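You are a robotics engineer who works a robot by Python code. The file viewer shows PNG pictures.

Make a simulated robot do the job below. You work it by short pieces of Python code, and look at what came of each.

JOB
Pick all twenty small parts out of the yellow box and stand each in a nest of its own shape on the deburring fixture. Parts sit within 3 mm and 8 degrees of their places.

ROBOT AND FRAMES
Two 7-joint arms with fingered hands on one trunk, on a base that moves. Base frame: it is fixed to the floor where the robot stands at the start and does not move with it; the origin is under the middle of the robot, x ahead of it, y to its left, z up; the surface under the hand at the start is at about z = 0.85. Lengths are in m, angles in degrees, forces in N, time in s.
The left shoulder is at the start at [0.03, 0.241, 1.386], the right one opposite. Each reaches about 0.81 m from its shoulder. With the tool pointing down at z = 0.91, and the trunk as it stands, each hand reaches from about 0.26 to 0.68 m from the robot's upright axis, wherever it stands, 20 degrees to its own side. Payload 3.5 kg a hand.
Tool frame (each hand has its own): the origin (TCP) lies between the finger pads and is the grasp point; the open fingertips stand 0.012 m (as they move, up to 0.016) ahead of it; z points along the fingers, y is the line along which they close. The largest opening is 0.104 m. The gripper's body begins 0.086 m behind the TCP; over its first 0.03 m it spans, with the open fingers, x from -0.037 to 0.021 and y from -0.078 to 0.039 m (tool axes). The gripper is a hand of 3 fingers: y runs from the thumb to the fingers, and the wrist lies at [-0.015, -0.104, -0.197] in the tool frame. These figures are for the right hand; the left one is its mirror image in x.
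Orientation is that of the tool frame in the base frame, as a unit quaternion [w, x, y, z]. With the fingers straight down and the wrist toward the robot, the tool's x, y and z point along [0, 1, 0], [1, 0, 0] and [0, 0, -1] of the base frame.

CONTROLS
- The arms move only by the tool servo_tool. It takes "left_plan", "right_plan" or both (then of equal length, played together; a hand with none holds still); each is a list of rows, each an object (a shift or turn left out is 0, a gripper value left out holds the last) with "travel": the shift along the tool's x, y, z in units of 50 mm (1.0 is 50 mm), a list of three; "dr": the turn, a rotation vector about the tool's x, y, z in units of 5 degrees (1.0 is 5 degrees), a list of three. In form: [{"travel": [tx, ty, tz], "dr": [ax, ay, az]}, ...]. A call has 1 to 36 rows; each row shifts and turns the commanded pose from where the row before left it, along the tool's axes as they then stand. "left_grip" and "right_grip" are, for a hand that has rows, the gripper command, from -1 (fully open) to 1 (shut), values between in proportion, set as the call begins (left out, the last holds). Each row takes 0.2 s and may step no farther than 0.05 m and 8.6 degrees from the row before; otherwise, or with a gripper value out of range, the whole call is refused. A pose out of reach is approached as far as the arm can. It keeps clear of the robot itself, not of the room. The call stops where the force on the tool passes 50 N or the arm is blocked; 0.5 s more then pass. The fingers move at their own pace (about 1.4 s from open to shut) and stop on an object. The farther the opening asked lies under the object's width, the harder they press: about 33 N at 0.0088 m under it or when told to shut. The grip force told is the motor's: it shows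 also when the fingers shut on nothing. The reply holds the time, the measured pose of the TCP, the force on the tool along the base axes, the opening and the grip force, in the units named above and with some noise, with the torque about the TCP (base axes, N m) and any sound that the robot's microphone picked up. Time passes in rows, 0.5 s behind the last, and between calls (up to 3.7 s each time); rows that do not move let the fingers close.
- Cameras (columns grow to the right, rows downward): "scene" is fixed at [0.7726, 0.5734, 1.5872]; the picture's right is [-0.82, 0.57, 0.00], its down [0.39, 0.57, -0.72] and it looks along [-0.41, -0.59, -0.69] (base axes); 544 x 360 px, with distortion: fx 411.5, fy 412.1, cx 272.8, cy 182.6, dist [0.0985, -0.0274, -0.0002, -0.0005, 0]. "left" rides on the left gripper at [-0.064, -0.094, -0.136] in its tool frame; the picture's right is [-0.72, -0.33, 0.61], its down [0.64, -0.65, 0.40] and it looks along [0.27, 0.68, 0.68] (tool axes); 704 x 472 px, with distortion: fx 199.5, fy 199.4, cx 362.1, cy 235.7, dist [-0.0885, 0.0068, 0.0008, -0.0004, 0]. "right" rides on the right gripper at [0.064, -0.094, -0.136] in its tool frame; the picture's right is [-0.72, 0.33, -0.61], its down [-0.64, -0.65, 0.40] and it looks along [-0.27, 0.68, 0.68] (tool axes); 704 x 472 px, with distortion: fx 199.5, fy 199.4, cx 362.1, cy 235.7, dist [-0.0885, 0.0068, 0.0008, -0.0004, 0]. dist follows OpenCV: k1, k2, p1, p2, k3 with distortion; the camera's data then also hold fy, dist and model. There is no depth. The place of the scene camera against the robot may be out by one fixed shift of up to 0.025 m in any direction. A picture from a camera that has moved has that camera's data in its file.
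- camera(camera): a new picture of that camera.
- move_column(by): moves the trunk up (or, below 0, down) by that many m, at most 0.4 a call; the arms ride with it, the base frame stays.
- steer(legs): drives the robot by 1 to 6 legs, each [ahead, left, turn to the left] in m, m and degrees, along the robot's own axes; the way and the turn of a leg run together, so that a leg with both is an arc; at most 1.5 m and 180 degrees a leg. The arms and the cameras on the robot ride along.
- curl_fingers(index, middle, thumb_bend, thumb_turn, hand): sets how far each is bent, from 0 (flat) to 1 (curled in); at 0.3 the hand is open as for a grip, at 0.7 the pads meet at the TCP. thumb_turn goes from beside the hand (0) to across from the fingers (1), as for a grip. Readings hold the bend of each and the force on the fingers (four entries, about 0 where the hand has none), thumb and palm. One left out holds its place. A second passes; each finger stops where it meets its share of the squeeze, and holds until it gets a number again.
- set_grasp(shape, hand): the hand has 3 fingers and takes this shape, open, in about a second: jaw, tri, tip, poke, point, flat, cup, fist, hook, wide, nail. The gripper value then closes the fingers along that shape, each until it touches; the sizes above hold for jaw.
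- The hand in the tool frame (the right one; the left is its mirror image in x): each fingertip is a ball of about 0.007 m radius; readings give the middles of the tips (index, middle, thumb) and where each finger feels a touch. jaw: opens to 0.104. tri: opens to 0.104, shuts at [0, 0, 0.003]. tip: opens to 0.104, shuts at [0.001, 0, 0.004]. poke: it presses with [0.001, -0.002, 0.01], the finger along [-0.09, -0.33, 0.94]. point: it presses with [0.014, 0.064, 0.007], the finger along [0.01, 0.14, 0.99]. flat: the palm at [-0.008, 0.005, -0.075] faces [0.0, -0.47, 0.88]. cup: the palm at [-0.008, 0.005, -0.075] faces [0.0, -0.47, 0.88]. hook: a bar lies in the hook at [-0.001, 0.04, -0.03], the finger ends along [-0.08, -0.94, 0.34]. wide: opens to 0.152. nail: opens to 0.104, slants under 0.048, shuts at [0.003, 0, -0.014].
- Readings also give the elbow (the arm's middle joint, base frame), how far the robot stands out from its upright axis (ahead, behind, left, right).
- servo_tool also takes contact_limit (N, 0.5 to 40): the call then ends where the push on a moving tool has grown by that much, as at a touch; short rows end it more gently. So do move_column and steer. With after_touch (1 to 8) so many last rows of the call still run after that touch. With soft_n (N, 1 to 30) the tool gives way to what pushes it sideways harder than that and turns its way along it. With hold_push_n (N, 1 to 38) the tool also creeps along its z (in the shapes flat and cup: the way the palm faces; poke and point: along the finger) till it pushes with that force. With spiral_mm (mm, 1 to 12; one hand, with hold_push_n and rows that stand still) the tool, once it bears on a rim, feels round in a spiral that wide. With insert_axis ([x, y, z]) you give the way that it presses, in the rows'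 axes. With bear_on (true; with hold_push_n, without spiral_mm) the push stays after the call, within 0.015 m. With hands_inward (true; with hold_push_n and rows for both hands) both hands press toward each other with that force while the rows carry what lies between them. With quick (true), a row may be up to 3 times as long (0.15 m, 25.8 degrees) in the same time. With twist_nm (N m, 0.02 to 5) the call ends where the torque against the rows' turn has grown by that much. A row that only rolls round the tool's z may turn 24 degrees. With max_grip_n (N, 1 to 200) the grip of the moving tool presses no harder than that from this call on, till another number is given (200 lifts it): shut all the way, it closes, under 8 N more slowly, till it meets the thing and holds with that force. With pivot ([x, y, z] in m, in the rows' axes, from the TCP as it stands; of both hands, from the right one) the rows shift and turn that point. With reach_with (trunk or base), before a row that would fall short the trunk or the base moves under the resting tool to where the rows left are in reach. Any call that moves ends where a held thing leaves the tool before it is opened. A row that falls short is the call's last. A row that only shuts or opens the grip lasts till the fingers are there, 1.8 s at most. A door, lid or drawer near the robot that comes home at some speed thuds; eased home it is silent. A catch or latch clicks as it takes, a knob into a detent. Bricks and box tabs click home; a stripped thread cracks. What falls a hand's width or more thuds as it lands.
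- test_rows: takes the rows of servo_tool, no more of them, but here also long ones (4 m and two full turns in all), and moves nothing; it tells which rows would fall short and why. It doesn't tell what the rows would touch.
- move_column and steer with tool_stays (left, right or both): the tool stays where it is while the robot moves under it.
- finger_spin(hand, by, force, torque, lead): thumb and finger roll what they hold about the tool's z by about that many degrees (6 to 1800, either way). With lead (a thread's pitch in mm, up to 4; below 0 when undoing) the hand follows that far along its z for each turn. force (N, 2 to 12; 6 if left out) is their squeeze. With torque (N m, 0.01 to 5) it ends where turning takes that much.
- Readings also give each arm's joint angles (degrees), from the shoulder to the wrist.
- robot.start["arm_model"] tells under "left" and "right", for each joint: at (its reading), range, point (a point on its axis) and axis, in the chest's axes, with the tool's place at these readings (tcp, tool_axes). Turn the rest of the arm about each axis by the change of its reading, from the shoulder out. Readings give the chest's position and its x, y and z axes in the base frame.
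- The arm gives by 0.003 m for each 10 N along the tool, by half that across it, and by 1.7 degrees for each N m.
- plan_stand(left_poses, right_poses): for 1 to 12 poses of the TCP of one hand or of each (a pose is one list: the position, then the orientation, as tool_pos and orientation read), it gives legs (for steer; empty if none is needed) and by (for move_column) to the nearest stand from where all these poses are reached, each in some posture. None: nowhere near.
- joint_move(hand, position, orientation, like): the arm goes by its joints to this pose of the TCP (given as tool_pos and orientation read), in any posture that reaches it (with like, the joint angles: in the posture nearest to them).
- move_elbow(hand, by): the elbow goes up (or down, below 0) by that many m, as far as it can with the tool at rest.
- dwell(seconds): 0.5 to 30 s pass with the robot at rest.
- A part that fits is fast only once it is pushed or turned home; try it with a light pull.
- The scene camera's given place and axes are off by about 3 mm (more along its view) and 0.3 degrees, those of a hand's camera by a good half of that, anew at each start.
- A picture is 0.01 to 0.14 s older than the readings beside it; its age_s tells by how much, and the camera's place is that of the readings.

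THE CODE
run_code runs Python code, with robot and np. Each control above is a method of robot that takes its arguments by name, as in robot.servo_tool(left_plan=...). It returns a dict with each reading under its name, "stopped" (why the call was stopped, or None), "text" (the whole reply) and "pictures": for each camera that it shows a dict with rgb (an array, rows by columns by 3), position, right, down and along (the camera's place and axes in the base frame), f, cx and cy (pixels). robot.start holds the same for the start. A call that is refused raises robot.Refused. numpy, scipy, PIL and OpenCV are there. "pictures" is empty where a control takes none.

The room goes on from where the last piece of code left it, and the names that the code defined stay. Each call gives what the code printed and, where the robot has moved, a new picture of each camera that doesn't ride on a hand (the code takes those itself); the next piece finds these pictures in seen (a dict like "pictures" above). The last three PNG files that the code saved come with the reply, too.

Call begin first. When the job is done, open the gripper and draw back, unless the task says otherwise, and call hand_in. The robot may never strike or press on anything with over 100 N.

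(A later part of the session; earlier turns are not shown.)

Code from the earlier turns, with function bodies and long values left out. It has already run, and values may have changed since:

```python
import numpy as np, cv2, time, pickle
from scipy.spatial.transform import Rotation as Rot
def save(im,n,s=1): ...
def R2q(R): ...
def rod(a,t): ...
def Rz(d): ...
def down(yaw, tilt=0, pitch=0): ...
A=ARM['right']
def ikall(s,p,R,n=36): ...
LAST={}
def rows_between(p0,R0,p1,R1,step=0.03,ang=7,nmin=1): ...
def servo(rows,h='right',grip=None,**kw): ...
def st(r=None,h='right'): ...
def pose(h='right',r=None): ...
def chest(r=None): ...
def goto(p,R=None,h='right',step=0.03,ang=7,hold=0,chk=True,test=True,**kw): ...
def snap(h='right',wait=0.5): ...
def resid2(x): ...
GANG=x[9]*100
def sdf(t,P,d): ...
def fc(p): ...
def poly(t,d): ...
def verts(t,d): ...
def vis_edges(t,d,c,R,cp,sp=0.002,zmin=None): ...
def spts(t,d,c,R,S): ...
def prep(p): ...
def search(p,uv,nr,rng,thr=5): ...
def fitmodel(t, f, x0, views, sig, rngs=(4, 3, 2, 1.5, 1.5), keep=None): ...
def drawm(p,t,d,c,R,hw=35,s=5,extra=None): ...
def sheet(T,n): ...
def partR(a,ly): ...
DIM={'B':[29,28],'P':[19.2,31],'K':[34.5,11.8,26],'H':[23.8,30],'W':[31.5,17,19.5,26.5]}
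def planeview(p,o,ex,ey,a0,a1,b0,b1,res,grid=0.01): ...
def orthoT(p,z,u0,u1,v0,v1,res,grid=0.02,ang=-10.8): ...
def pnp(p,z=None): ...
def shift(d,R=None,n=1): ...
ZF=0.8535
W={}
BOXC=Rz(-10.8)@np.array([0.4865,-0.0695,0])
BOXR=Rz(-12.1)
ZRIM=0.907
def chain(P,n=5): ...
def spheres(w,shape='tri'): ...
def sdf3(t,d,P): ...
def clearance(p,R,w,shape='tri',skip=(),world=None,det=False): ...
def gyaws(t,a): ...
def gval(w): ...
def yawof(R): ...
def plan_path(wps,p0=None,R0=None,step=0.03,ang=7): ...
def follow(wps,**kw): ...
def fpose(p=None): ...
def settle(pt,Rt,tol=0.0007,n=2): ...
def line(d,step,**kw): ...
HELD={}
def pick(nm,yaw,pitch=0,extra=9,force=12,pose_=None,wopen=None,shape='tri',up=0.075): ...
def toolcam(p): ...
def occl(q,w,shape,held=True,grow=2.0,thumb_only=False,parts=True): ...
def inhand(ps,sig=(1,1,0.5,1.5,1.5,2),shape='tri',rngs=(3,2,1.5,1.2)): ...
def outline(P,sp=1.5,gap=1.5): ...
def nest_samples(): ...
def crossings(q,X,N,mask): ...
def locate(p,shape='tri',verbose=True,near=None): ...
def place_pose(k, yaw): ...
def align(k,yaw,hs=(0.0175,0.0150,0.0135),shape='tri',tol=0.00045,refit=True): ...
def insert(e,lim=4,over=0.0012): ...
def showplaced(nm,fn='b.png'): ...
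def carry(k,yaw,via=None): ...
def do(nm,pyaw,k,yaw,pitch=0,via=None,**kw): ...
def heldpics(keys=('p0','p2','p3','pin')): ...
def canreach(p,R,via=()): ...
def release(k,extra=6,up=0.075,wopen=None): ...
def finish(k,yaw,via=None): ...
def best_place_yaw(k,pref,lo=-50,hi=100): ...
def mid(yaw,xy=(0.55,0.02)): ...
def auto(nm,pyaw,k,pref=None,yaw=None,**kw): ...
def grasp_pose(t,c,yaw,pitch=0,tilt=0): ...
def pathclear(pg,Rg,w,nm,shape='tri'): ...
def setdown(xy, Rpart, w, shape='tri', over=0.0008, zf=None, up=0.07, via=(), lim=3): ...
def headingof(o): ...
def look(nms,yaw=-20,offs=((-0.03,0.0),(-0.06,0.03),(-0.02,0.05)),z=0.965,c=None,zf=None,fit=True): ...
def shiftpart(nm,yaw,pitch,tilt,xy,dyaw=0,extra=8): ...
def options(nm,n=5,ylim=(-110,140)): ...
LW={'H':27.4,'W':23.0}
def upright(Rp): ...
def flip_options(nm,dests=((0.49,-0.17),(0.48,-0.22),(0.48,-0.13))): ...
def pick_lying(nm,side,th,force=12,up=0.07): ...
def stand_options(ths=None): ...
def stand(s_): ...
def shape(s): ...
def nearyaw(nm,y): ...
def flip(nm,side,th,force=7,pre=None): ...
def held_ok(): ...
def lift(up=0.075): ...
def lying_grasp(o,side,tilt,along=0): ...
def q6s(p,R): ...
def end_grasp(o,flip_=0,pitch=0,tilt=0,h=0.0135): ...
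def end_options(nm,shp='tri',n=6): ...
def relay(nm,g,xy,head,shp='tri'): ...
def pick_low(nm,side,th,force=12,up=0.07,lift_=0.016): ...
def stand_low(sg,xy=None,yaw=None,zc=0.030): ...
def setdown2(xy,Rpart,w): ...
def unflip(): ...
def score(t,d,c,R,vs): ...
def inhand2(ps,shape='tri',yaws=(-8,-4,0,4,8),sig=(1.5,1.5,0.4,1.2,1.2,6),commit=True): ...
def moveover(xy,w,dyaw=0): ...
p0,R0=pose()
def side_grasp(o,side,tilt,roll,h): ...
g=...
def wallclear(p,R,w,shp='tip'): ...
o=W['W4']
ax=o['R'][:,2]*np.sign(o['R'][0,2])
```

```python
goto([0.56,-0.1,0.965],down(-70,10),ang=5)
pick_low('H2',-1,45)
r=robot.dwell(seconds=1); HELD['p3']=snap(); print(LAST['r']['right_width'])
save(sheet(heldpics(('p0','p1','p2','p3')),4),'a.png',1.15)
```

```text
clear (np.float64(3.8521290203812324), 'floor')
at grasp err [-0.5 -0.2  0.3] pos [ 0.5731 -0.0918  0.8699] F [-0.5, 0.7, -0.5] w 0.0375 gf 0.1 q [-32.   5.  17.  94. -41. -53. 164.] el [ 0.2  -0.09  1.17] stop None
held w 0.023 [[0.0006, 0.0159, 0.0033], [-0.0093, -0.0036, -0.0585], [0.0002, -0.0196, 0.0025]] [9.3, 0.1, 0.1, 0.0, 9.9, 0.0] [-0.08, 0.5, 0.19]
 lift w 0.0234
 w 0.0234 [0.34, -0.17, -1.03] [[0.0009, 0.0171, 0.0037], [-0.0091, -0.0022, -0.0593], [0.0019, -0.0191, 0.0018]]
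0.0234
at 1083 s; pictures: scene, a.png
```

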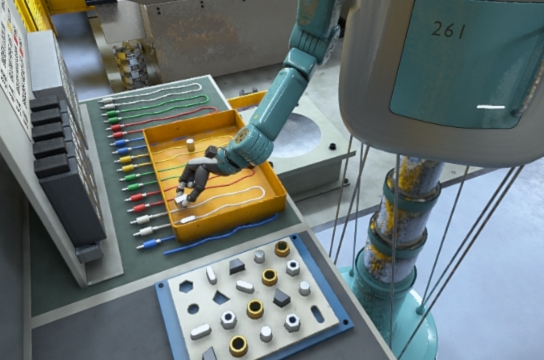

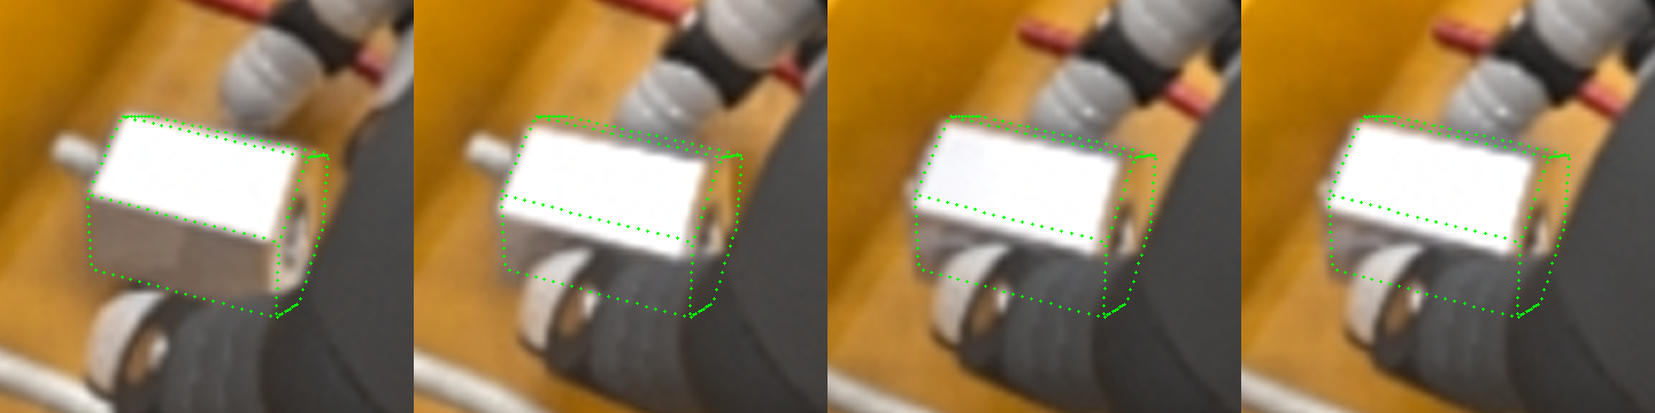

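```python
HELD['c']=HELD['c']+np.array([0.0008,-0.0018,0.0005])
p0,R0=pose(); goto([0.52,-0.15,p0[2]+0.005],Rz(30)@R0,step=0.015,ang=4); held_ok(); print(st())
stand_low(-1,xy=np.array([0.50,-0.18]),yaw=-25)
unflip(); shape('tri')
vs=look(['H2'])
```

```text
pos [ 0.5205 -0.1492  0.8923] F [-0.2, -0.2, -0.5] w 0.0234 gf 12.3 q [-53.  10.  24.  94. -45. -16. 162.] el [ 0.16 -0.17  1.24] stop None
inhand d [-0.29 -0.24  0.13  0.54 -0.77  0.96] rms 0.27 n 92 c [-0.9 -1.7  6.1]
turn clearance (np.float64(24.268721561840344), 'floor')
pos [ 0.5027 -0.1745  0.8866] F [0.9, 0.0, -1.5] w 0.0233 gf 12.5 q [-29.  44. -19.  95.  -8. -94.  84.] el [ 0.35 -0.19  1.23] stop None
inhand d [ 0.76  0.74 -0.43 -4.58 -1.7  -3.21] rms 0.25 n 89 c [-0.1 -1.   5.7]
setdown clearance (np.float64(10.534403022595782), 'floor')
down None [ 0.7 -2.2  0.6] [-0.28, 0.14, 0.59]
open 0.0412 [0.0, 0.0, 0.0, 0.1, 0.0, 0.0]
H2 [ 500.3 -182.   853.    86. ] moved [-0.5  0.2 -0.5  5.4] rms 0.34 416
at 1108 s; pictures: scene, b.png, a.png
```

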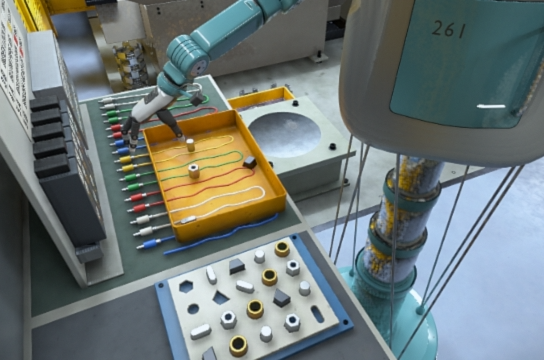

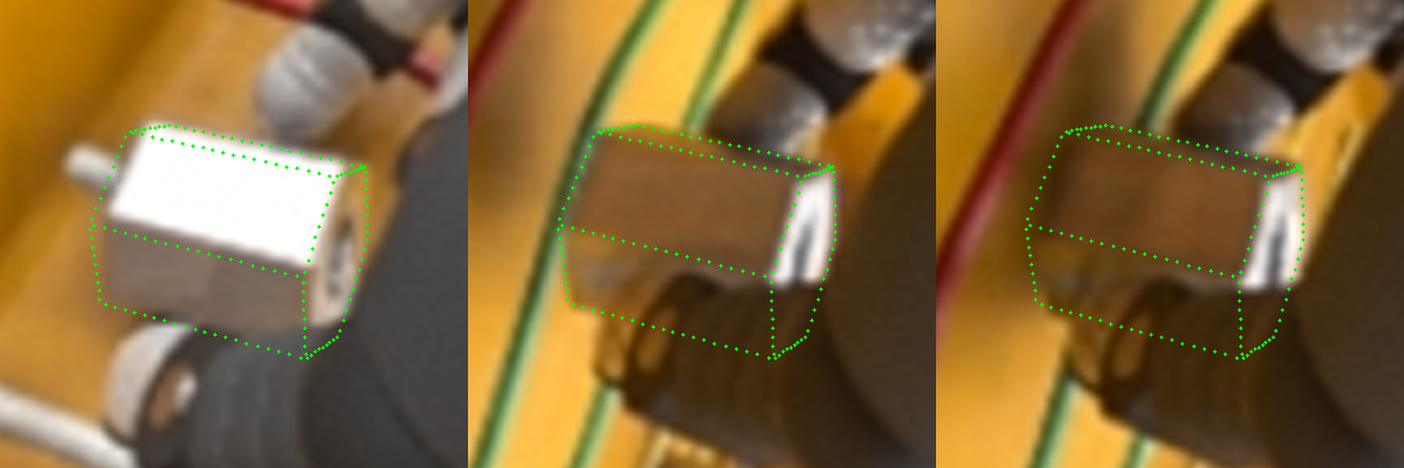

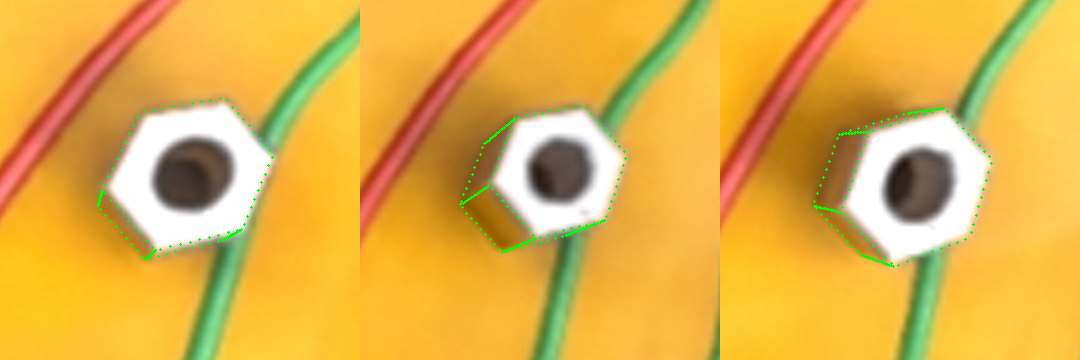

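```python
inhand.__defaults__=((1,1,0.5,1.5,1.5,4),'tri',(3,2,1.5,1.2))
auto('H2',nearyaw('H2',-30),16,yaw=-26)
mid(-40,(0.55,-0.01)); options('K1',5)
```

```text
pick clearance (np.float64(15.999999999999904), 'floor')
at grasp err [-0.   0.6 -0.6] w 0.0339
held w 0.0194 [[0.0089, 0.0146, 0.0042], [-0.0092, 0.0156, 0.0045], [0.0016, -0.0175, 0.0024]] [2.9, 4.1, 0.0, 0.1, 6.7, 0.1] [-0.17, 0.11, 0.02]
 first lift w 0.0193 [-0.16, -0.03, -0.85]
lifted pos [ 0.5008 -0.1821  0.9524] F [0.6, -0.2, 0.2] w 0.0186 gf 11.5 q [-48.  -1.  44. 119.   5. -52.  47.] el [ 0.14 -0.13  1.22] stop None [0.14, -0.08, -0.77]
inhand d [-0.23  0.12  0.04 -0.29  0.01  1.67] rms 0.28 n 56 c [-0.7  0.4 10.3]
place clearance (np.float64(4.0239369259136275), 'floor') yaw -24
inhand d [-0.13  0.03  0.05 -0.38  0.09  2.03] rms 0.32 n 101 c [-0.6  0.3 10.3]
locate d [-0.4  0.6 -0.5] [ 0.01 -0.   -0.02] n 186 rms 0.27
 align e [ -0.76  -0.61 -20.13] [-0.21  0.47  0.18]
locate d [-0.   0.1 -0.4] [ 0.   -0.   -0.01] n 184 rms 0.28
 align e [ -0.87  -0.14 -14.48] [0.09 0.18 0.2 ]
locate d [-0.1  0.1 -0. ] [ 0.01 -0.01 -0.02] n 185 rms 0.32
 align e [ -0.41   0.1  -13.61] [-0.11 -0.25 -0.35]
insert stopped in row 7 (right hand): the force on the tool changed by as much as was asked; the commanded pose now lies on the row's line, as far along as the tool got [1.7, 1.3, 0.5]
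locate d [-0.1  0.6 -0.1] [ 0. -0.  0.] n 181 rms 0.28
 left to seat [ -0.14   0.13 -10.89] [1.63, 0.61, 1.53] [6.1, 8.2, 0.0, 0.0, 11.6, 0.0]
Traceback (most recent call last):
  File "code80", line 2, in <module>
    auto('H2',nearyaw('H2',-30),16,yaw=-26)
    ~~~~^^^^^^^^^^^^^^^^^^^^^^^^^^^^^^^^^^^
  File "code38", line 13, in auto
    y=yaw if yaw is not None else best_place_yaw(k,20 if pref is None else pref); mid(y); finish(k,y)
                                                                                          ~~~~~~^^^^^
  File "code37", line 4, in finish
    if rem[2]<-2.8: raise RuntimeError('not seated')
                    ^^^^^^^^^^^^^^^^^^^^^^^^^^^^^^^^
RuntimeError: not seated
at 1133 s; pictures: scene, b.png
```

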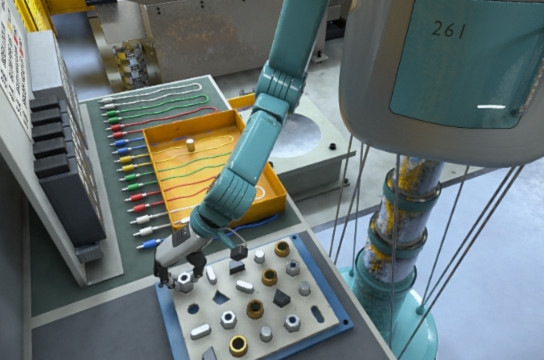

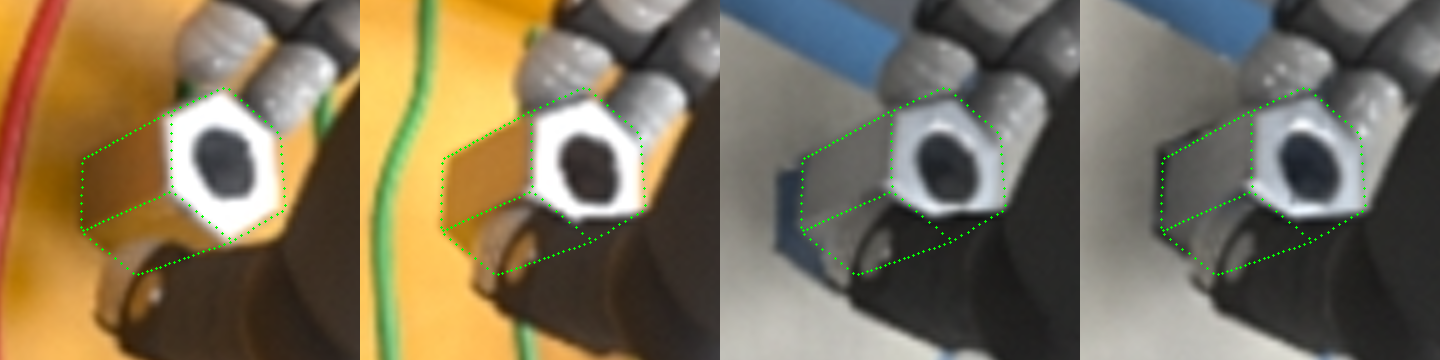

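```python
r=robot.dwell(seconds=1.5); print(r['right_mean force'])
pa=snap(); line([0,0,0.008],0.001); ps=[snap(),snap()]
c00=HELD['c'].copy(); best=None
vs=[]
for p in ps+[HELD['p2']]:
    q=toolcam(p); q['mask']=occl(p,p['w']*1000,'tri',held=False,grow=0.5,thumb_only=True); vs.append(q)
R00=HELD['R_pri']; f=lambda x:(DIM['H'],c00+x[:3]/1000,Rot.from_rotvec(x[3:]*[1,1,0],degrees=True).as_matrix()@Rz(x[5])@R00)
for dx,dy in ((0,0),(-1,-1),(-1.5,-0.5),(-0.5,-1.5)):
    x,e,n,sd=fitmodel('H',f,np.array([dx,dy,0,0,0,2.]),vs,np.array([1.5,1.5,0.3,1.0,1.0,6]),(2,1.5,1.2,1.0)); sc=score('H',*f(x),vs); print(np.round(x,2),round(e,2),n,round(sc))
    if best is None or sc>best[0]: best=(sc,x)
_,c_,R_=f(best[1])
save(np.hstack([drawm(toolcam(p),t_,DIM['H'],c_,R_,hw=25,s=10) for p,t_ in ((pa,None),(ps[1],'H'),(HELD['p2'],'H'))]),'a.png'); print(LAST['r']['right_fingertips'],c_)
```

```text
[1.31, 1.25, 1.33]
[-0.25 -0.23  0.05  0.11 -0.06  4.41] 0.26 150 920
[-0.83 -1.39  0.14 -0.95  1.3  11.82] 0.26 188 1209
[-0.85 -1.37  0.16 -0.94  1.32 11.77] 0.25 186 1202
[-0.82 -1.41  0.13 -0.96  1.3  11.86] 0.26 188 1204
[[0.009, 0.0138, 0.0041], [-0.009, 0.0158, 0.004], [0.001, -0.0179, 0.0018]] [-0.00147247 -0.00111047  0.01048708]
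at 1138 s; pictures: scene, a.png
```

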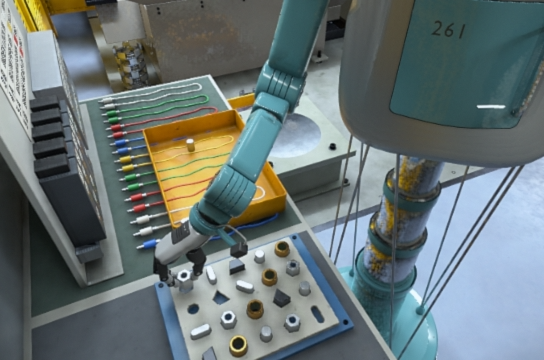

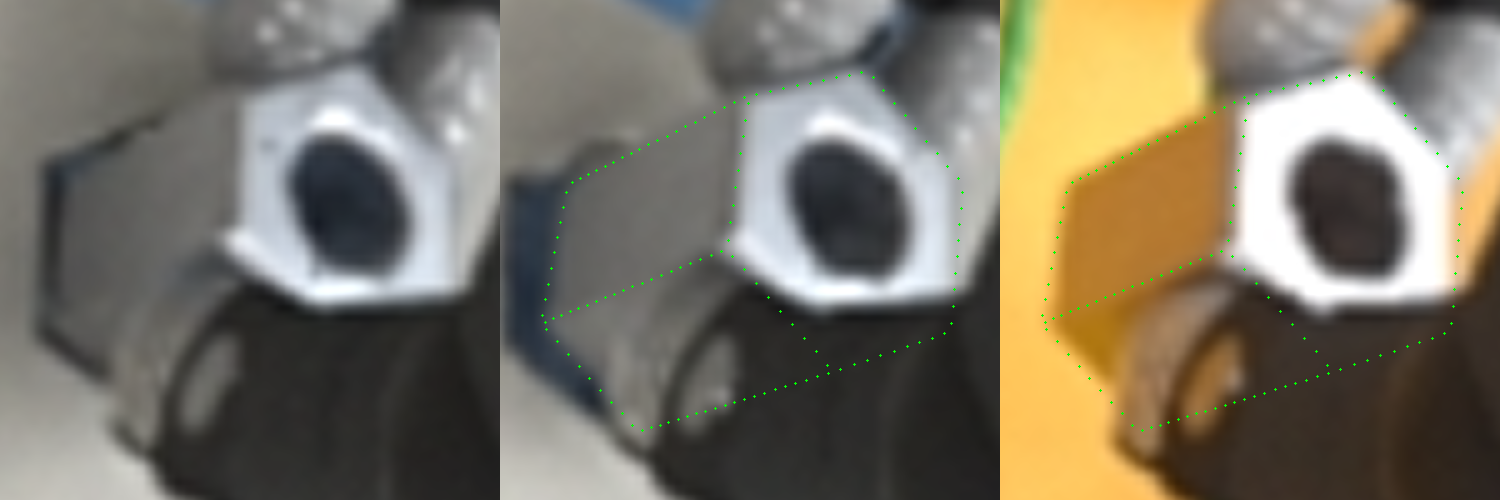

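```python
HELD['c']=c_; HELD['R']=R_
pp,Rp=place_pose(16,-26); print(yawof(Rp),clearance(pp,Rp,31,det=True)); t,R=locate(snap()); servo(rows_between(t,R,pp+[0,0,0.018],Rp,0.005,2))
e=align(16,-26); rem=insert(e,over=0.0004)
save(sheet(heldpics(),4),'b.png')
if rem[2]>-2.5: release(16)
```

```text
-14.113189186384778 {'floor': np.float64(4.4), 'K4': np.float64(12.1)}
locate d [-0.4  0.1 -0.4] [ 0.   -0.   -0.01] n 185 rms 0.29
locate d [-0.5  0.4 -0.1] [ 0.   -0.   -0.01] n 181 rms 0.30
 align e [  0.12   0.33 -18.01] [ 0.02 -0.01  0.03]
insert None [-0.2, 1.2, 0.8]
locate d [ 0.2  0.4 -0.2] [ 0.   -0.01 -0.  ] n 168 rms 0.24
 left to seat [ 0.22  0.24 -0.07] [-0.31, 0.3, 1.04] [4.5, 7.6, 0.1, 0.0, 11.6, 0.0]
open 0.0311 [0.0, 0.0, 0.1, 0.1, 0.0, 0.0] [0.1, 0.02, 0.24]
  [0.0, 0.0, 0.0, 0.0, 0.0, 0.1]
at 1151 s; pictures: scene, b.png
```

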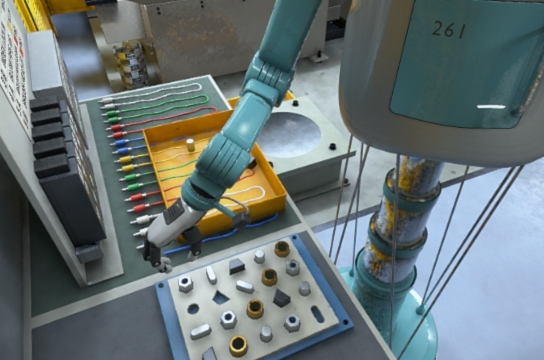

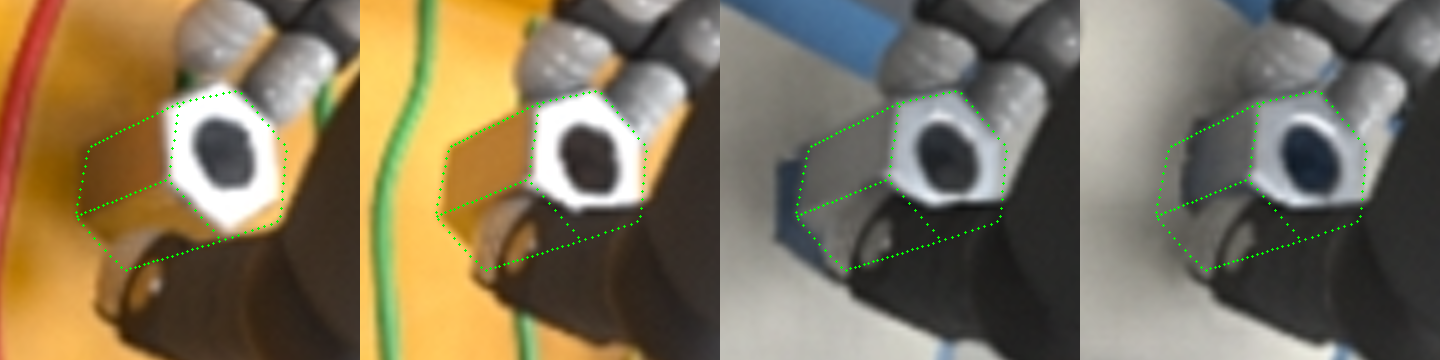

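```python
goto([0.57,0.0,0.965],down(-50)); options('K1',5)
o=W['K1']
for pt in (5,8,10,12,15):
    g=grasp_pose('K',o['c'],o['a']-90,pt,0); print(pt,wallclear(*g,19,'tri'),pathclear(*g,19,'K1'))
```

```text
K1
   (-98.1, 15, 0, 8.1, 'wall') ok
   (-98.1, 20, 0, 6.6, 'floor') ok
   (-98.1, 10, 0, 5.0, 'wall') ok
   (-98.1, 15, 10, 5.7, 'floor') ok
   (-98.1, 10, 10, 5.0, 'wall') ok
5 (np.float64(1.9), array([  0., -29., -30.,  10.])) (np.float64(1.8544025341981074), 'wall')
8 (np.float64(3.9), array([  0., -29., -30.,  10.])) (np.float64(3.9156093164296903), 'wall')
10 (np.float64(5.3), array([  0., -29., -30.,  10.])) (np.float64(5.315287698809492), 'wall')
12 (np.float64(6.7), array([  0., -29., -30.,  10.])) (np.float64(6.730659395885558), 'wall')
15 (np.float64(8.4), array([  0., -27., -24.,   9.])) (np.float64(8.4346880384431), 'wall')
at 1152 s; pictures: scene
```

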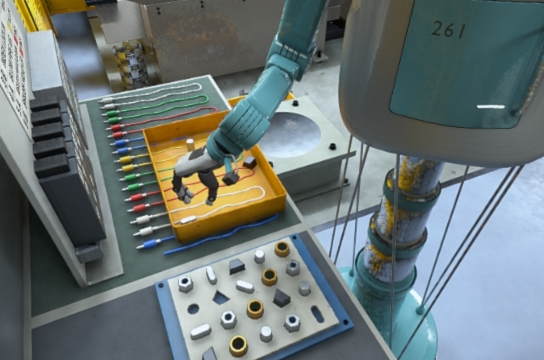

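```python
g=grasp_pose('K',o['c'],o['a']-90,12,0)
pick('K1',0,pose_=g,wopen=20,force=9,up=0.07)
inhand([HELD['p2']],sig=(1,1.5,1,8,3,3),rngs=(4,3,2,1.5,1.2))
p0,R0=pose(); goto([0.53,-0.10,0.95],Rz(70)@R0,ang=5)
moveover((0.50,-0.12),22)
vs=look(['K1'])
```

```text
pick clearance (np.float64(6.295412730117654), 'wall')
at grasp err [-0.1 -0.5  0.5] w 0.0192
held w 0.0122 [[0.0095, 0.0107, 0.0044], [-0.0092, 0.0108, 0.0044], [-0.0006, -0.0133, 0.0017]] [3.7, 3.2, 0.1, 0.1, 6.9, 0.0] [0.13, -0.01, -0.01]
 first lift w 0.0122 [0.01, 0.17, -1.3]
lifted pos [ 0.5862 -0.0371  0.9458] F [0.5, -0.4, -0.7] w 0.0121 gf 8.9 q [ -11.   14.   25.  105.   -6. -110.  113.] el [ 0.31 -0.06  1.15] stop None [0.41, -0.01, -1.0]
inhand d [ 0.96 -0.95  0.48  5.73 -1.46 -1.36] rms 0.18 n 54 c [ 1.  -0.1 10.5]
inhand d [ 0.12 -0.31  0.15 -1.7  -0.5   0.68] rms 0.23 n 53 c [ 1.1 -0.4 10.6]
setdown clearance (np.float64(11.714902974486295), 'floor') yaw -28
down None [-0.5  0.9 -0.1] [-0.16, 0.6, 1.05]
open 0.0217 [0.0, 0.0, 0.0, 0.0, 0.1, 0.1]
K1 [ 499.1 -120.2  852.8   62.8] moved [-0.4 -1.  -0.7  0.1] rms 0.34 312
at 1186 s; pictures: scene, b.png, a.png
```

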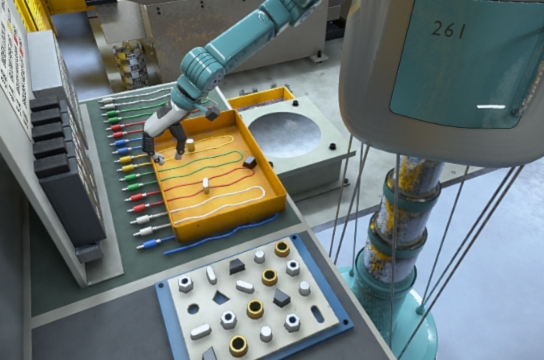

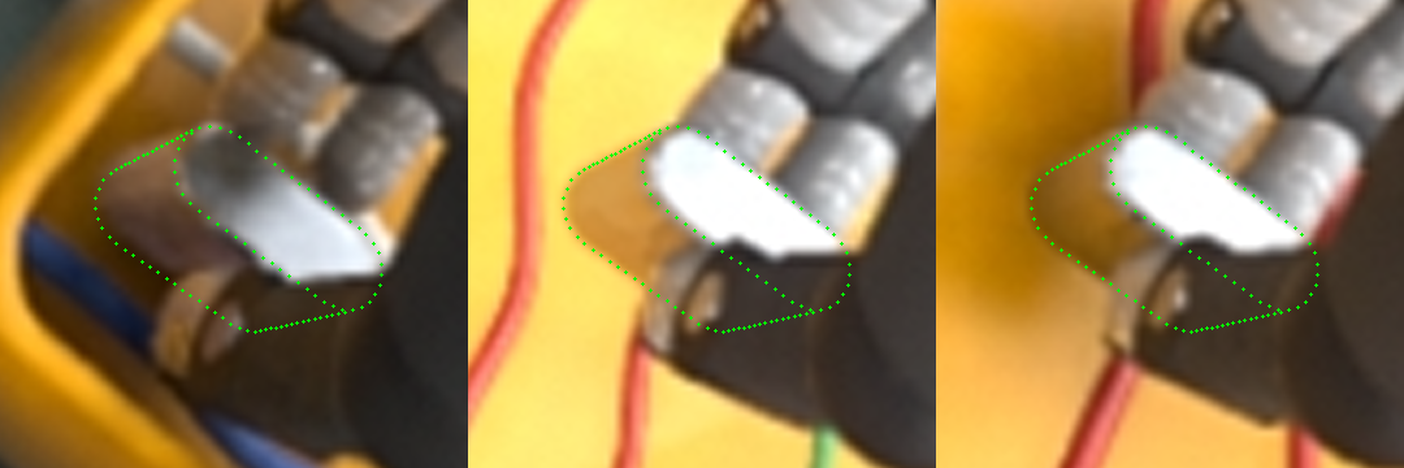

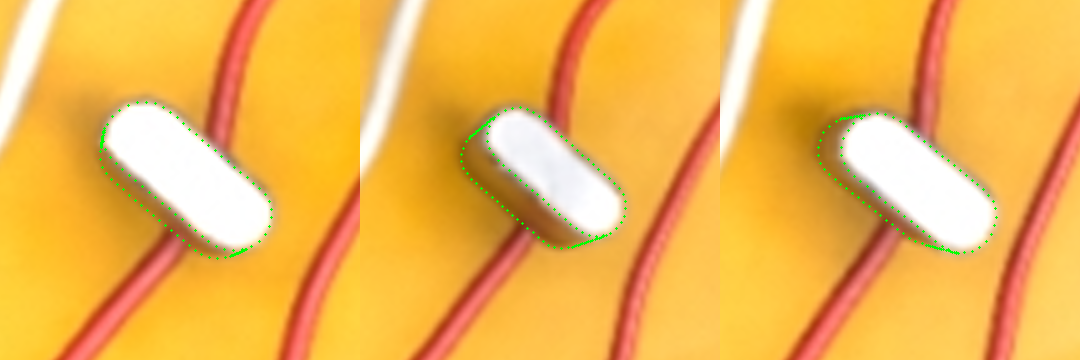

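```python
auto('K1',nearyaw('K1',-25),3,yaw=-11)
goto([0.52,0.1,0.965],down(-20)); mid(-45,(0.50,-0.05)); shape('tip')
vs=look(['W4'],yaw=-70,offs=((-0.06,-0.01),(-0.03,0.02),(-0.07,0.03)),z=0.96)
save(np.hstack([orthoT(q,0.906,0.335,0.435,-0.13,0.0,0.00025,0.01) for q in vs]),'c.png')
```

```text
pick clearance (np.float64(14.499999999999956), 'floor')
at grasp err [ 0.5  0.2 -1.1] w 0.0212
held w 0.0086 [[0.0092, 0.0124, 0.0045], [-0.0097, 0.0126, 0.0037], [-0.0002, -0.0112, 0.0028]] [5.3, 5.9, 0.0, 0.1, 11.0, 0.0] [0.07, -0.07, 0.23]
 first lift w 0.0085 [-0.24, -0.08, -0.63]
lifted pos [ 0.4988 -0.1197  0.9528] F [-0.5, -0.6, -1.0] w 0.0082 gf 11.9 q [-58.  14.  25. 124.  -7. -54.  72.] el [ 0.17 -0.19  1.26] stop None [0.19, 0.04, -1.08]
inhand d [1.75 0.23 0.12 0.04 0.14 2.3 ] rms 0.24 n 56 c [ 1.3 -0.1 10.3]
place clearance (np.float64(2.0626737350344353), 'floor') yaw -8
inhand d [ 0.49 -0.11  0.06 -0.14  0.15  0.17] rms 0.34 n 85 c [ 0.1 -0.4 10.3]
locate: too few
 align e [  0.8    3.42 -18.42] [-0.02  0.18 -1.88]
locate: too few
 align e [ -0.72  -0.53 -14.8 ] [-0.01  0.18  0.12]
locate: too few
 align e [ -0.16  -0.62 -14.09] [-0.06  0.16  0.1 ]
insert None [0.0, -0.5, -1.0]
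locate: too few
 left to seat [-0.4   0.28 -1.83] [-0.01, -0.12, -0.68] [4.9, 5.5, 0.0, 0.0, 10.5, 0.0]
open 0.0164 [0.0, 0.1, 0.1, 0.0, 0.0, 0.0] [-0.05, -0.13, -0.34]
  [0.1, 0.1, 0.0, 0.0, 0.0, 0.0]
== placed K1 3
Traceback (most recent call last):
  File "code85", line 3, in <module>
    vs=look(['W4'],yaw=-70,offs=((-0.06,-0.01),(-0.03,0.02),(-0.07,0.03)),z=0.96)
  File "code41", line 22, in look
    goto(camat(c[:2]+(Rz(yaw)@np.r_[d,0])[:2],yaw,z),down(yaw)); p=snap(); q=fc(p); q['mask']=occl(q,p['w']*1000,LAST['r']['right_shape'],held=False,parts=False,grow=3); vs.append(q)
    ~~~~^^^^^^^^^^^^^^^^^^^^^^^^^^^^^^^^^^^^^^^^^^^^^^^^^^^^^^^
  File "code14", line 10, in goto
    if s: raise RuntimeError('UNREACH '+s)
          ^^^^^^^^^^^^^^^^^^^^^^^^^^^^^^^^
RuntimeError: UNREACH row 8, 9 (row 8: the arm would meet the robot's body; short by 0.015 m and 2.0 degrees; another posture of the arm reaches the last pose; with reach_with the robot looks for a place from which the rows are in reach)
at 1221 s; pictures: scene, b.png
```

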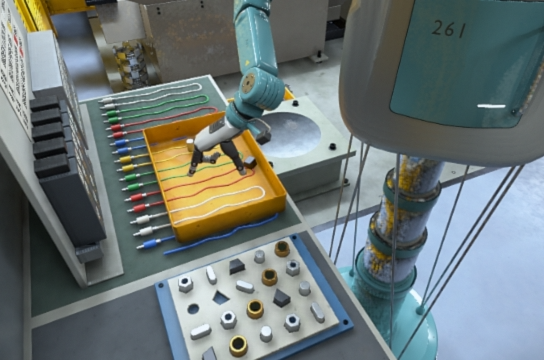

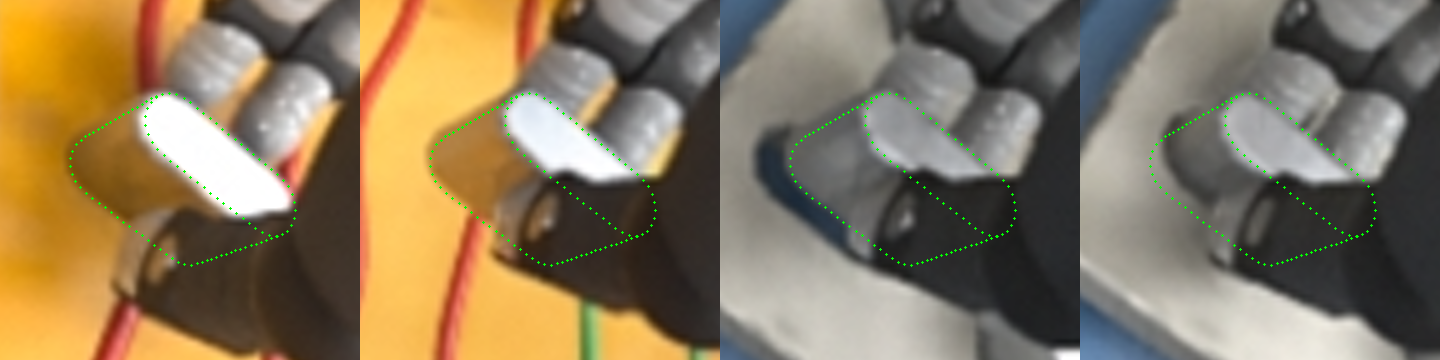

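```python
vs=look(['W4'],yaw=-25,offs=((-0.01,0.0),(0.0,0.035),(0.01,-0.03)),z=0.96)
ims=[]
for q in vs:
    im=orthoT(q,0.906,0.335,0.435,-0.13,0.0,0.00025,0)
    for s in np.arange(-0.1,0.1,0.002):
        for dd in (0.1305,0.1355):
            X=(BOXC+BOXR@np.array([-dd,s,0]))@Rz(-10.8); cv2.circle(im,(int((0-X[1])/0.00025),int((0.435-X[0])/0.00025)),1,(255,0,255),-1)
    ims.append(im)
save(np.hstack(ims),'c.png')
```

```text
W4 [ 360.8 -136.8  853.6   25.3] moved [-0.6 -0.9  0.1  0.6] rms 0.32 439
at 1228 s; pictures: scene, a.png, c.png
```

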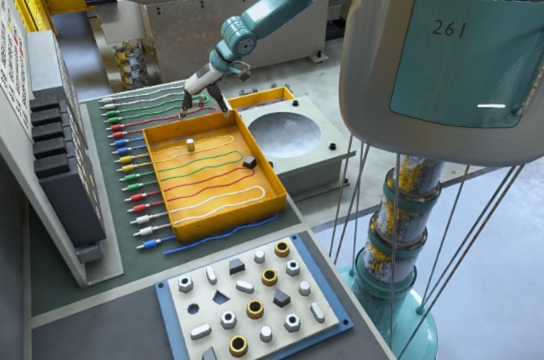

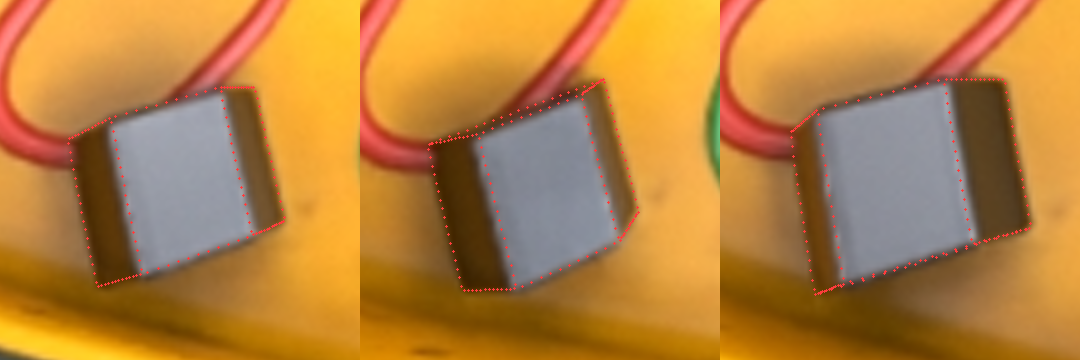

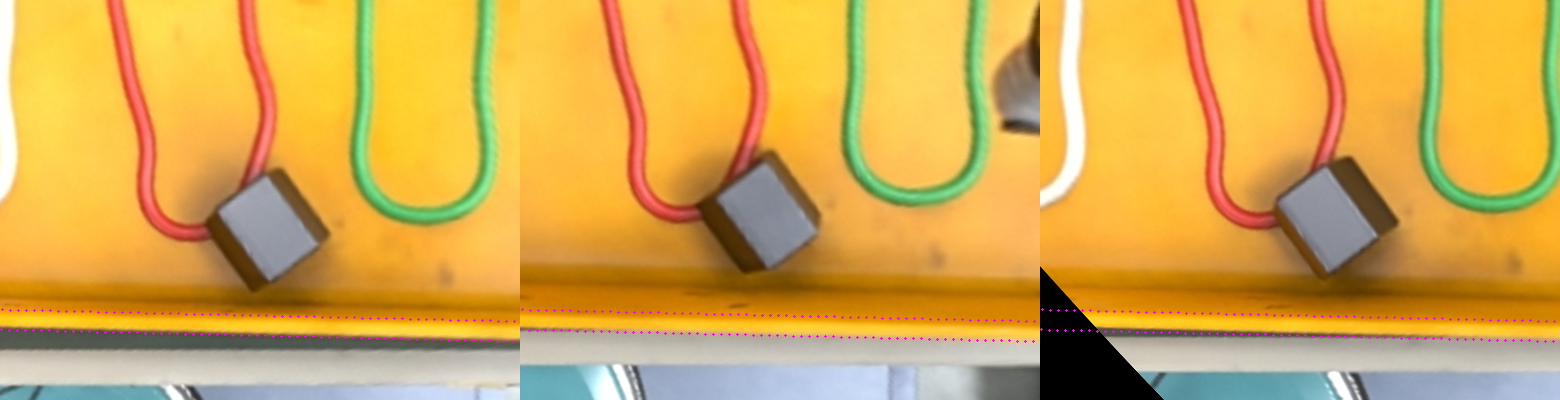

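```python
o=W['W4']; al=0.003*np.sign(o['R'][0,2])
lg0=lying_grasp
def lying_grasp(o,side,tilt,along=None): return lg0(o,side,tilt,al)
LW['W']=22
goto([0.49,-0.17,0.965],down(40),ang=5); goto([0.45,-0.15,0.965],down(105,20),ang=5); print(st())
pick_low('W4',1,45)
r=robot.dwell(seconds=1); HELD['p3']=snap(); print(LAST['r']['right_width'])
save(sheet(heldpics(('p0','p1','p2','p3')),4),'a.png',1.15)
```

```text
pos [ 0.4503 -0.1498  0.9634] F [0.2, 0.0, -0.4] w 0.0974 gf 0.0 q [-47.  39.  37.  84.  92. -92. -99.] el [ 0.3  -0.23  1.27] stop None
clear (np.float64(4.591488082546106), 'wall')
at grasp err [1.  0.1 0.4] pos [ 0.3662 -0.1346  0.8688] F [-1.3, 0.6, -0.5] w 0.0351 gf 0.0 q [ -21.   38.    3.   54.   79.  -97. -102.] el [ 0.36 -0.16  1.2 ] stop None
held w 0.0195 [[0.0005, 0.0157, 0.0034], [-0.0093, -0.0029, -0.0592], [-0.0006, -0.0165, 0.0028]] [9.8, 0.1, 0.0, 0.1, 9.9, 0.0] [0.2, -0.53, 1.86]
 lift w 0.0192
 w 0.0192 [-0.4, 0.38, -1.16] [[0.0005, 0.0157, 0.0034], [-0.0093, -0.0029, -0.0592], [-0.0006, -0.0165, 0.0028]]
0.0192
at 1252 s; pictures: scene, a.png
```

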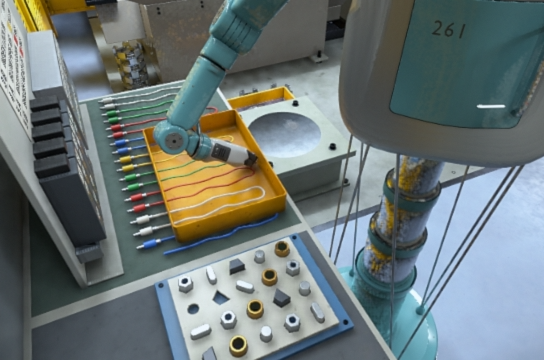

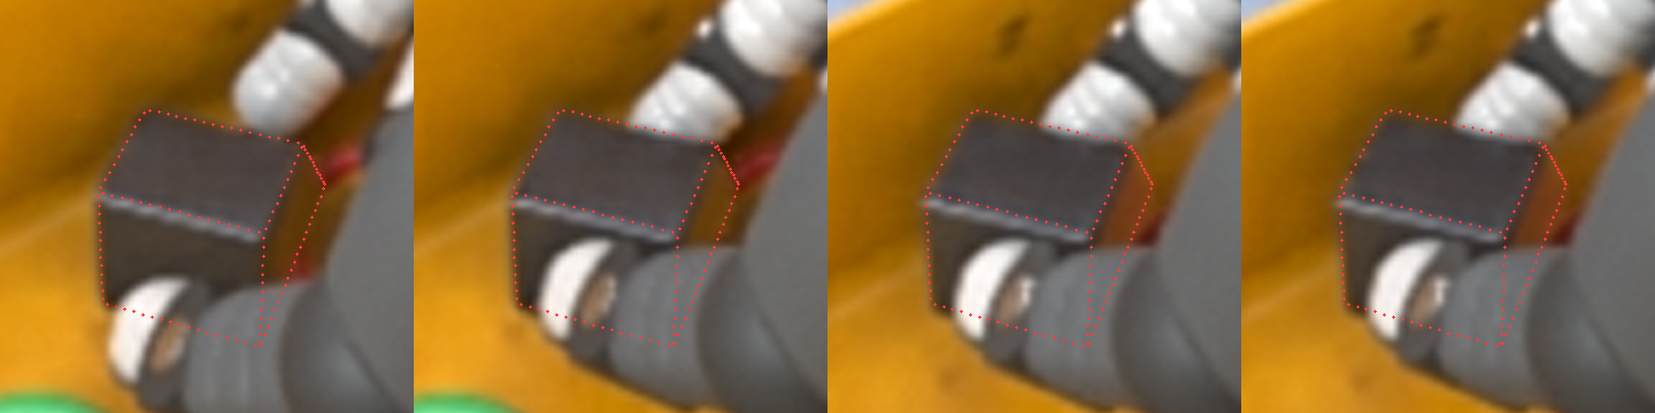

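```python
def safe_goto(p,R,w=28,**kw):
    p0,R0=pose(); rv=Rot.from_matrix(R0.T@R).as_rotvec(); p=np.array(p)
    cl=min(clearance(p0+(p-p0)*s,R0@Rot.from_rotvec(rv*s).as_matrix(),w,'tip') for s in np.linspace(0,1,15)); print(cl); assert cl[0]>3
    goto(p,R,step=0.015,ang=4); held_ok(); print(st())
safe_goto([0.45,-0.155,0.895],down(100,25))
safe_goto([0.50,-0.18,0.895],down(30,0))
safe_goto([0.50,-0.18,0.895],down(-20,-10))
HELD['p2']=snap()
stand_low(-35/90,xy=np.array([0.50,-0.18]),yaw=-35)
unflip(); shape('tri')
vs=look(['W4'])
```

```text
(np.float64(6.636027066970743), 'wall')
pos [ 0.4482 -0.1552  0.8959] F [-0.4, -1.0, -1.1] w 0.0192 gf 11.9 q [ -33.   40.   24.   61.   90.  -90. -106.] el [ 0.34 -0.2   1.24] stop None
(np.float64(31.559356390526982), 'floor')
pos [ 0.5006 -0.1805  0.8937] F [0.4, -0.2, -1.0] w 0.0191 gf 12.2 q [-47.  11.  48.  89.  83. -43. -67.] el [ 0.18 -0.17  1.23] stop None
(np.float64(30.247740587365236), 'floor')
pos [ 0.5002 -0.1803  0.8967] F [-0.1, -0.8, -0.7] w 0.0173 gf 11.6 q [ 43.  -1. 140. 107.  13. -62. -98.] el [0.44 0.13 1.19] stop None
inhand d [-0.2  -1.14  1.02 -0.12  0.2   0.5 ] rms 0.24 n 67 c [ 0.5 -0.8  8.9]
turn clearance (np.float64(21.226424442274112), 'wall')
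pos [ 0.5048 -0.1743  0.8878] F [0.4, 0.8, -0.7] w 0.0163 gf 12.1 q [  50.  -11.  133.   92.   32.    1. -124.] el [0.43 0.19 1.22] stop None
inhand d [-0.31 -0.09  0.13  0.1   0.04  0.35] rms 0.24 n 67 c [ 0.2 -0.8  9. ]
setdown clearance (np.float64(8.690460052927472), 'wall')
down None [-1.6 -0.2  0.3] [0.12, -0.17, 1.43]
open 0.0345 [0.1, 0.0, 0.1, 0.0, 0.0, 0.1]
W4 [ 498.8 -181.5  854.1   55.9] moved [ 0.4 -1.3  0.6  1.7] rms 0.29 350
at 1283 s; pictures: scene, b.png, a.png
```

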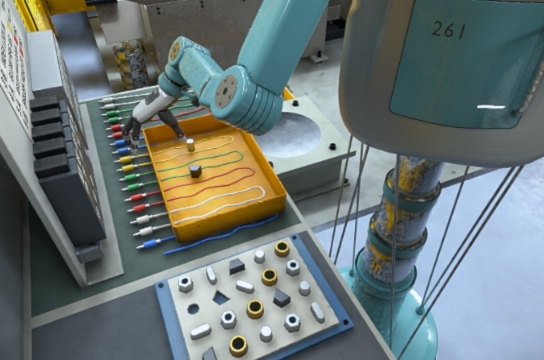

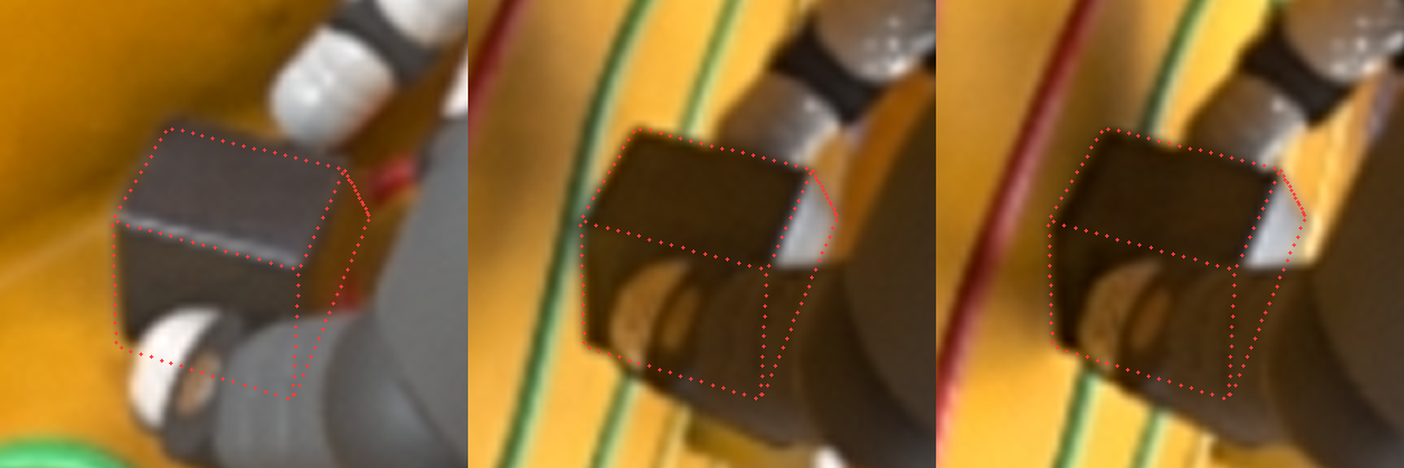

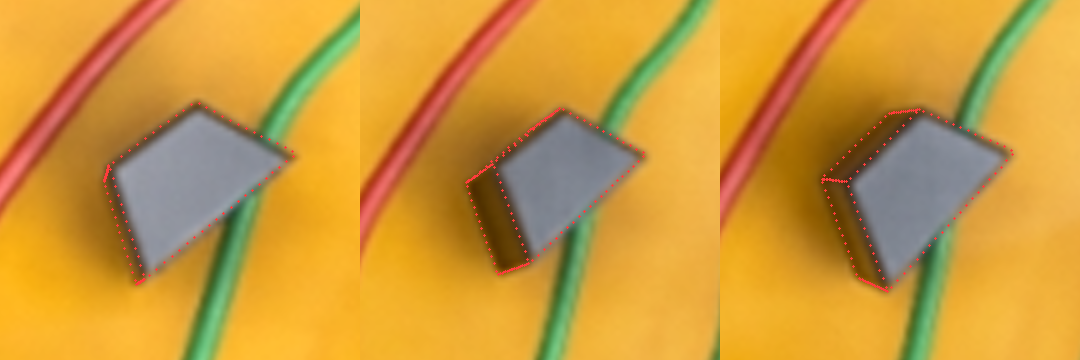

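```python
lying_grasp=lg0
print(st()); r=goto([0.55,-0.2,1.05],down(-20)); print(st())
q0=np.array(r['right_joint angles']); c,Rc=chest(); pt=np.array([0.53,-0.17,1.05])
Q,m,E=ikall(A,Rc.T@(pt-c),Rc.T@down(-20),72); k=(Q[:,5]<0)&(m>8); Q=Q[k]; q1=Q[np.abs(Q-[-45,10,45,129,15,-65,40]).max(1).argmin()]; print(np.round(q1))
for s in np.linspace(0,1,7):
    t,R,P,_=A.fk(q0+(q1-q0)*s); print(np.round(c+Rc@t,2),np.round(c+Rc@P[5],2),np.round(c+Rc@P[3],2))
```

```text
pos [ 0.5634 -0.2185  0.9667] F [0.3, -0.8, 0.4] w 0.0967 gf 0.1 q [ 44.  13. 130. 108.  -2. -79. -85.] el [0.49 0.08 1.21] stop None
pos [ 0.5504 -0.2     1.0482] F [0.2, 0.6, -0.4] w 0.0967 gf 0.0 q [ 50.  12. 123. 125.  -8. -93. -82.] el [0.5  0.09 1.23] stop None
[-54.   7.  54. 132.  25. -62.  33.]
[ 0.55 -0.2   1.05] [ 0.45 -0.18  1.25] [0.5  0.09 1.23]
[ 0.55 -0.28  1.1 ] [ 0.45 -0.21  1.29] [0.45 0.05 1.18]
[ 0.57 -0.32  1.16] [ 0.46 -0.21  1.32] [0.39 0.01 1.15]
[ 0.6  -0.3   1.18] [ 0.47 -0.19  1.33] [ 0.33 -0.04  1.14]
[ 0.62 -0.26  1.17] [ 0.48 -0.17  1.31] [ 0.26 -0.09  1.16]
[ 0.6  -0.21  1.11] [ 0.46 -0.16  1.28] [ 0.2  -0.14  1.19]
[ 0.53 -0.17  1.05] [ 0.43 -0.15  1.25] [ 0.15 -0.17  1.25]
at 1286 s; pictures: scene
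```

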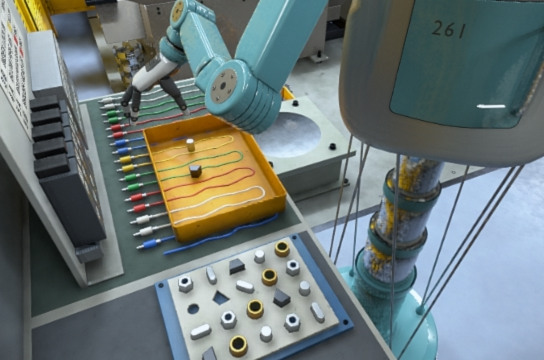

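```python
r=goto([0.50,-0.22,1.03],down(-20),grip=0.5,hold=4); q0=np.array(r['right_joint angles']); pt=np.array([0.50,-0.2,1.03])
Q,m,E=ikall(A,Rc.T@(pt-c),Rc.T@down(-20),72); k=(Q[:,5]<0)&(m>6); Q=Q[k]; q1=Q[np.abs(Q-[-45,10,45,129,15,-65,40]).max(1).argmin()]
P=np.array([c+Rc@A.fk(q0+(q1-q0)*s)[0] for s in np.linspace(0,1,9)]); print(np.round(q1),(P@Rz(GANG))[:,0].max(),P[:,2].min()); assert (P@Rz(GANG))[:,0].max()<0.65
LAST['r']=robot.joint_move(hand='right',position=[float(v) for v in pt],orientation=R2q(down(-20)),like=[float(v) for v in q1]); print(st())
goto([0.52,-0.18,0.965],down(15),ang=5)
pick('W4',W['W4']['a']); inhand([HELD['p2']])
mid(19); carry(13,19)
inhand2([HELD['p2'],HELD['p3']],yaws=(-6,0,6))
save(sheet(heldpics(('p0','p2','p3')),3),'a.png',1.5)
```

```text
[-60.   3.  54. 128.  29. -51.  29.] 0.6436085326119813 1.0299900113999323
pos [ 0.4995 -0.1993  1.0295] F [0.0, -0.3, 0.1] w 0.0244 gf 0.0 q [-59.   3.  54. 128.  30. -52.  28.] el [ 0.12 -0.17  1.27] stop None
pick clearance (np.float64(14.9999999999999), 'floor')
at grasp err [-0.6  0.6 -0.1] w 0.0269
held w 0.0156 [[0.0092, 0.0143, 0.0042], [-0.0085, 0.014, 0.0043], [0.0007, -0.0152, 0.003]] [5.4, 5.0, 0.0, 0.1, 10.1, 0.0] [0.09, 0.13, -0.15]
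 first lift w 0.0155 [-0.33, -0.12, -0.78]
lifted pos [ 0.4987 -0.1802  0.954 ] F [-0.4, -0.8, -0.7] w 0.0152 gf 11.9 q [-52.  18.  53.  92.  91. -62. -83.] el [ 0.2  -0.2   1.26] stop None [-0.07, -0.27, -1.03]
inhand d [-0.82 -0.31 -0.02 -0.12 -0.75  1.98] rms 0.25 n 83 c [-1.6 -0.3 11.3]
place clearance (np.float64(3.2614267152273317), 'floor') yaw 21
inhand d [-0.71 -0.3  -0.02  0.28 -0.64  1.26] rms 0.25 n 142 c [-1.5 -0.3 11.3]
   -6 [-0.1   0.02  0.01  0.31 -0.96  1.59] rms 0.23 145 1054
   0 [-0.1  -0.01  0.    0.31 -0.93  1.74] rms 0.23 145 1054
   6 [-0.1  -0.02 -0.    0.32 -0.96  1.87] rms 0.24 146 1056
at 1313 s; pictures: scene, a.png
```

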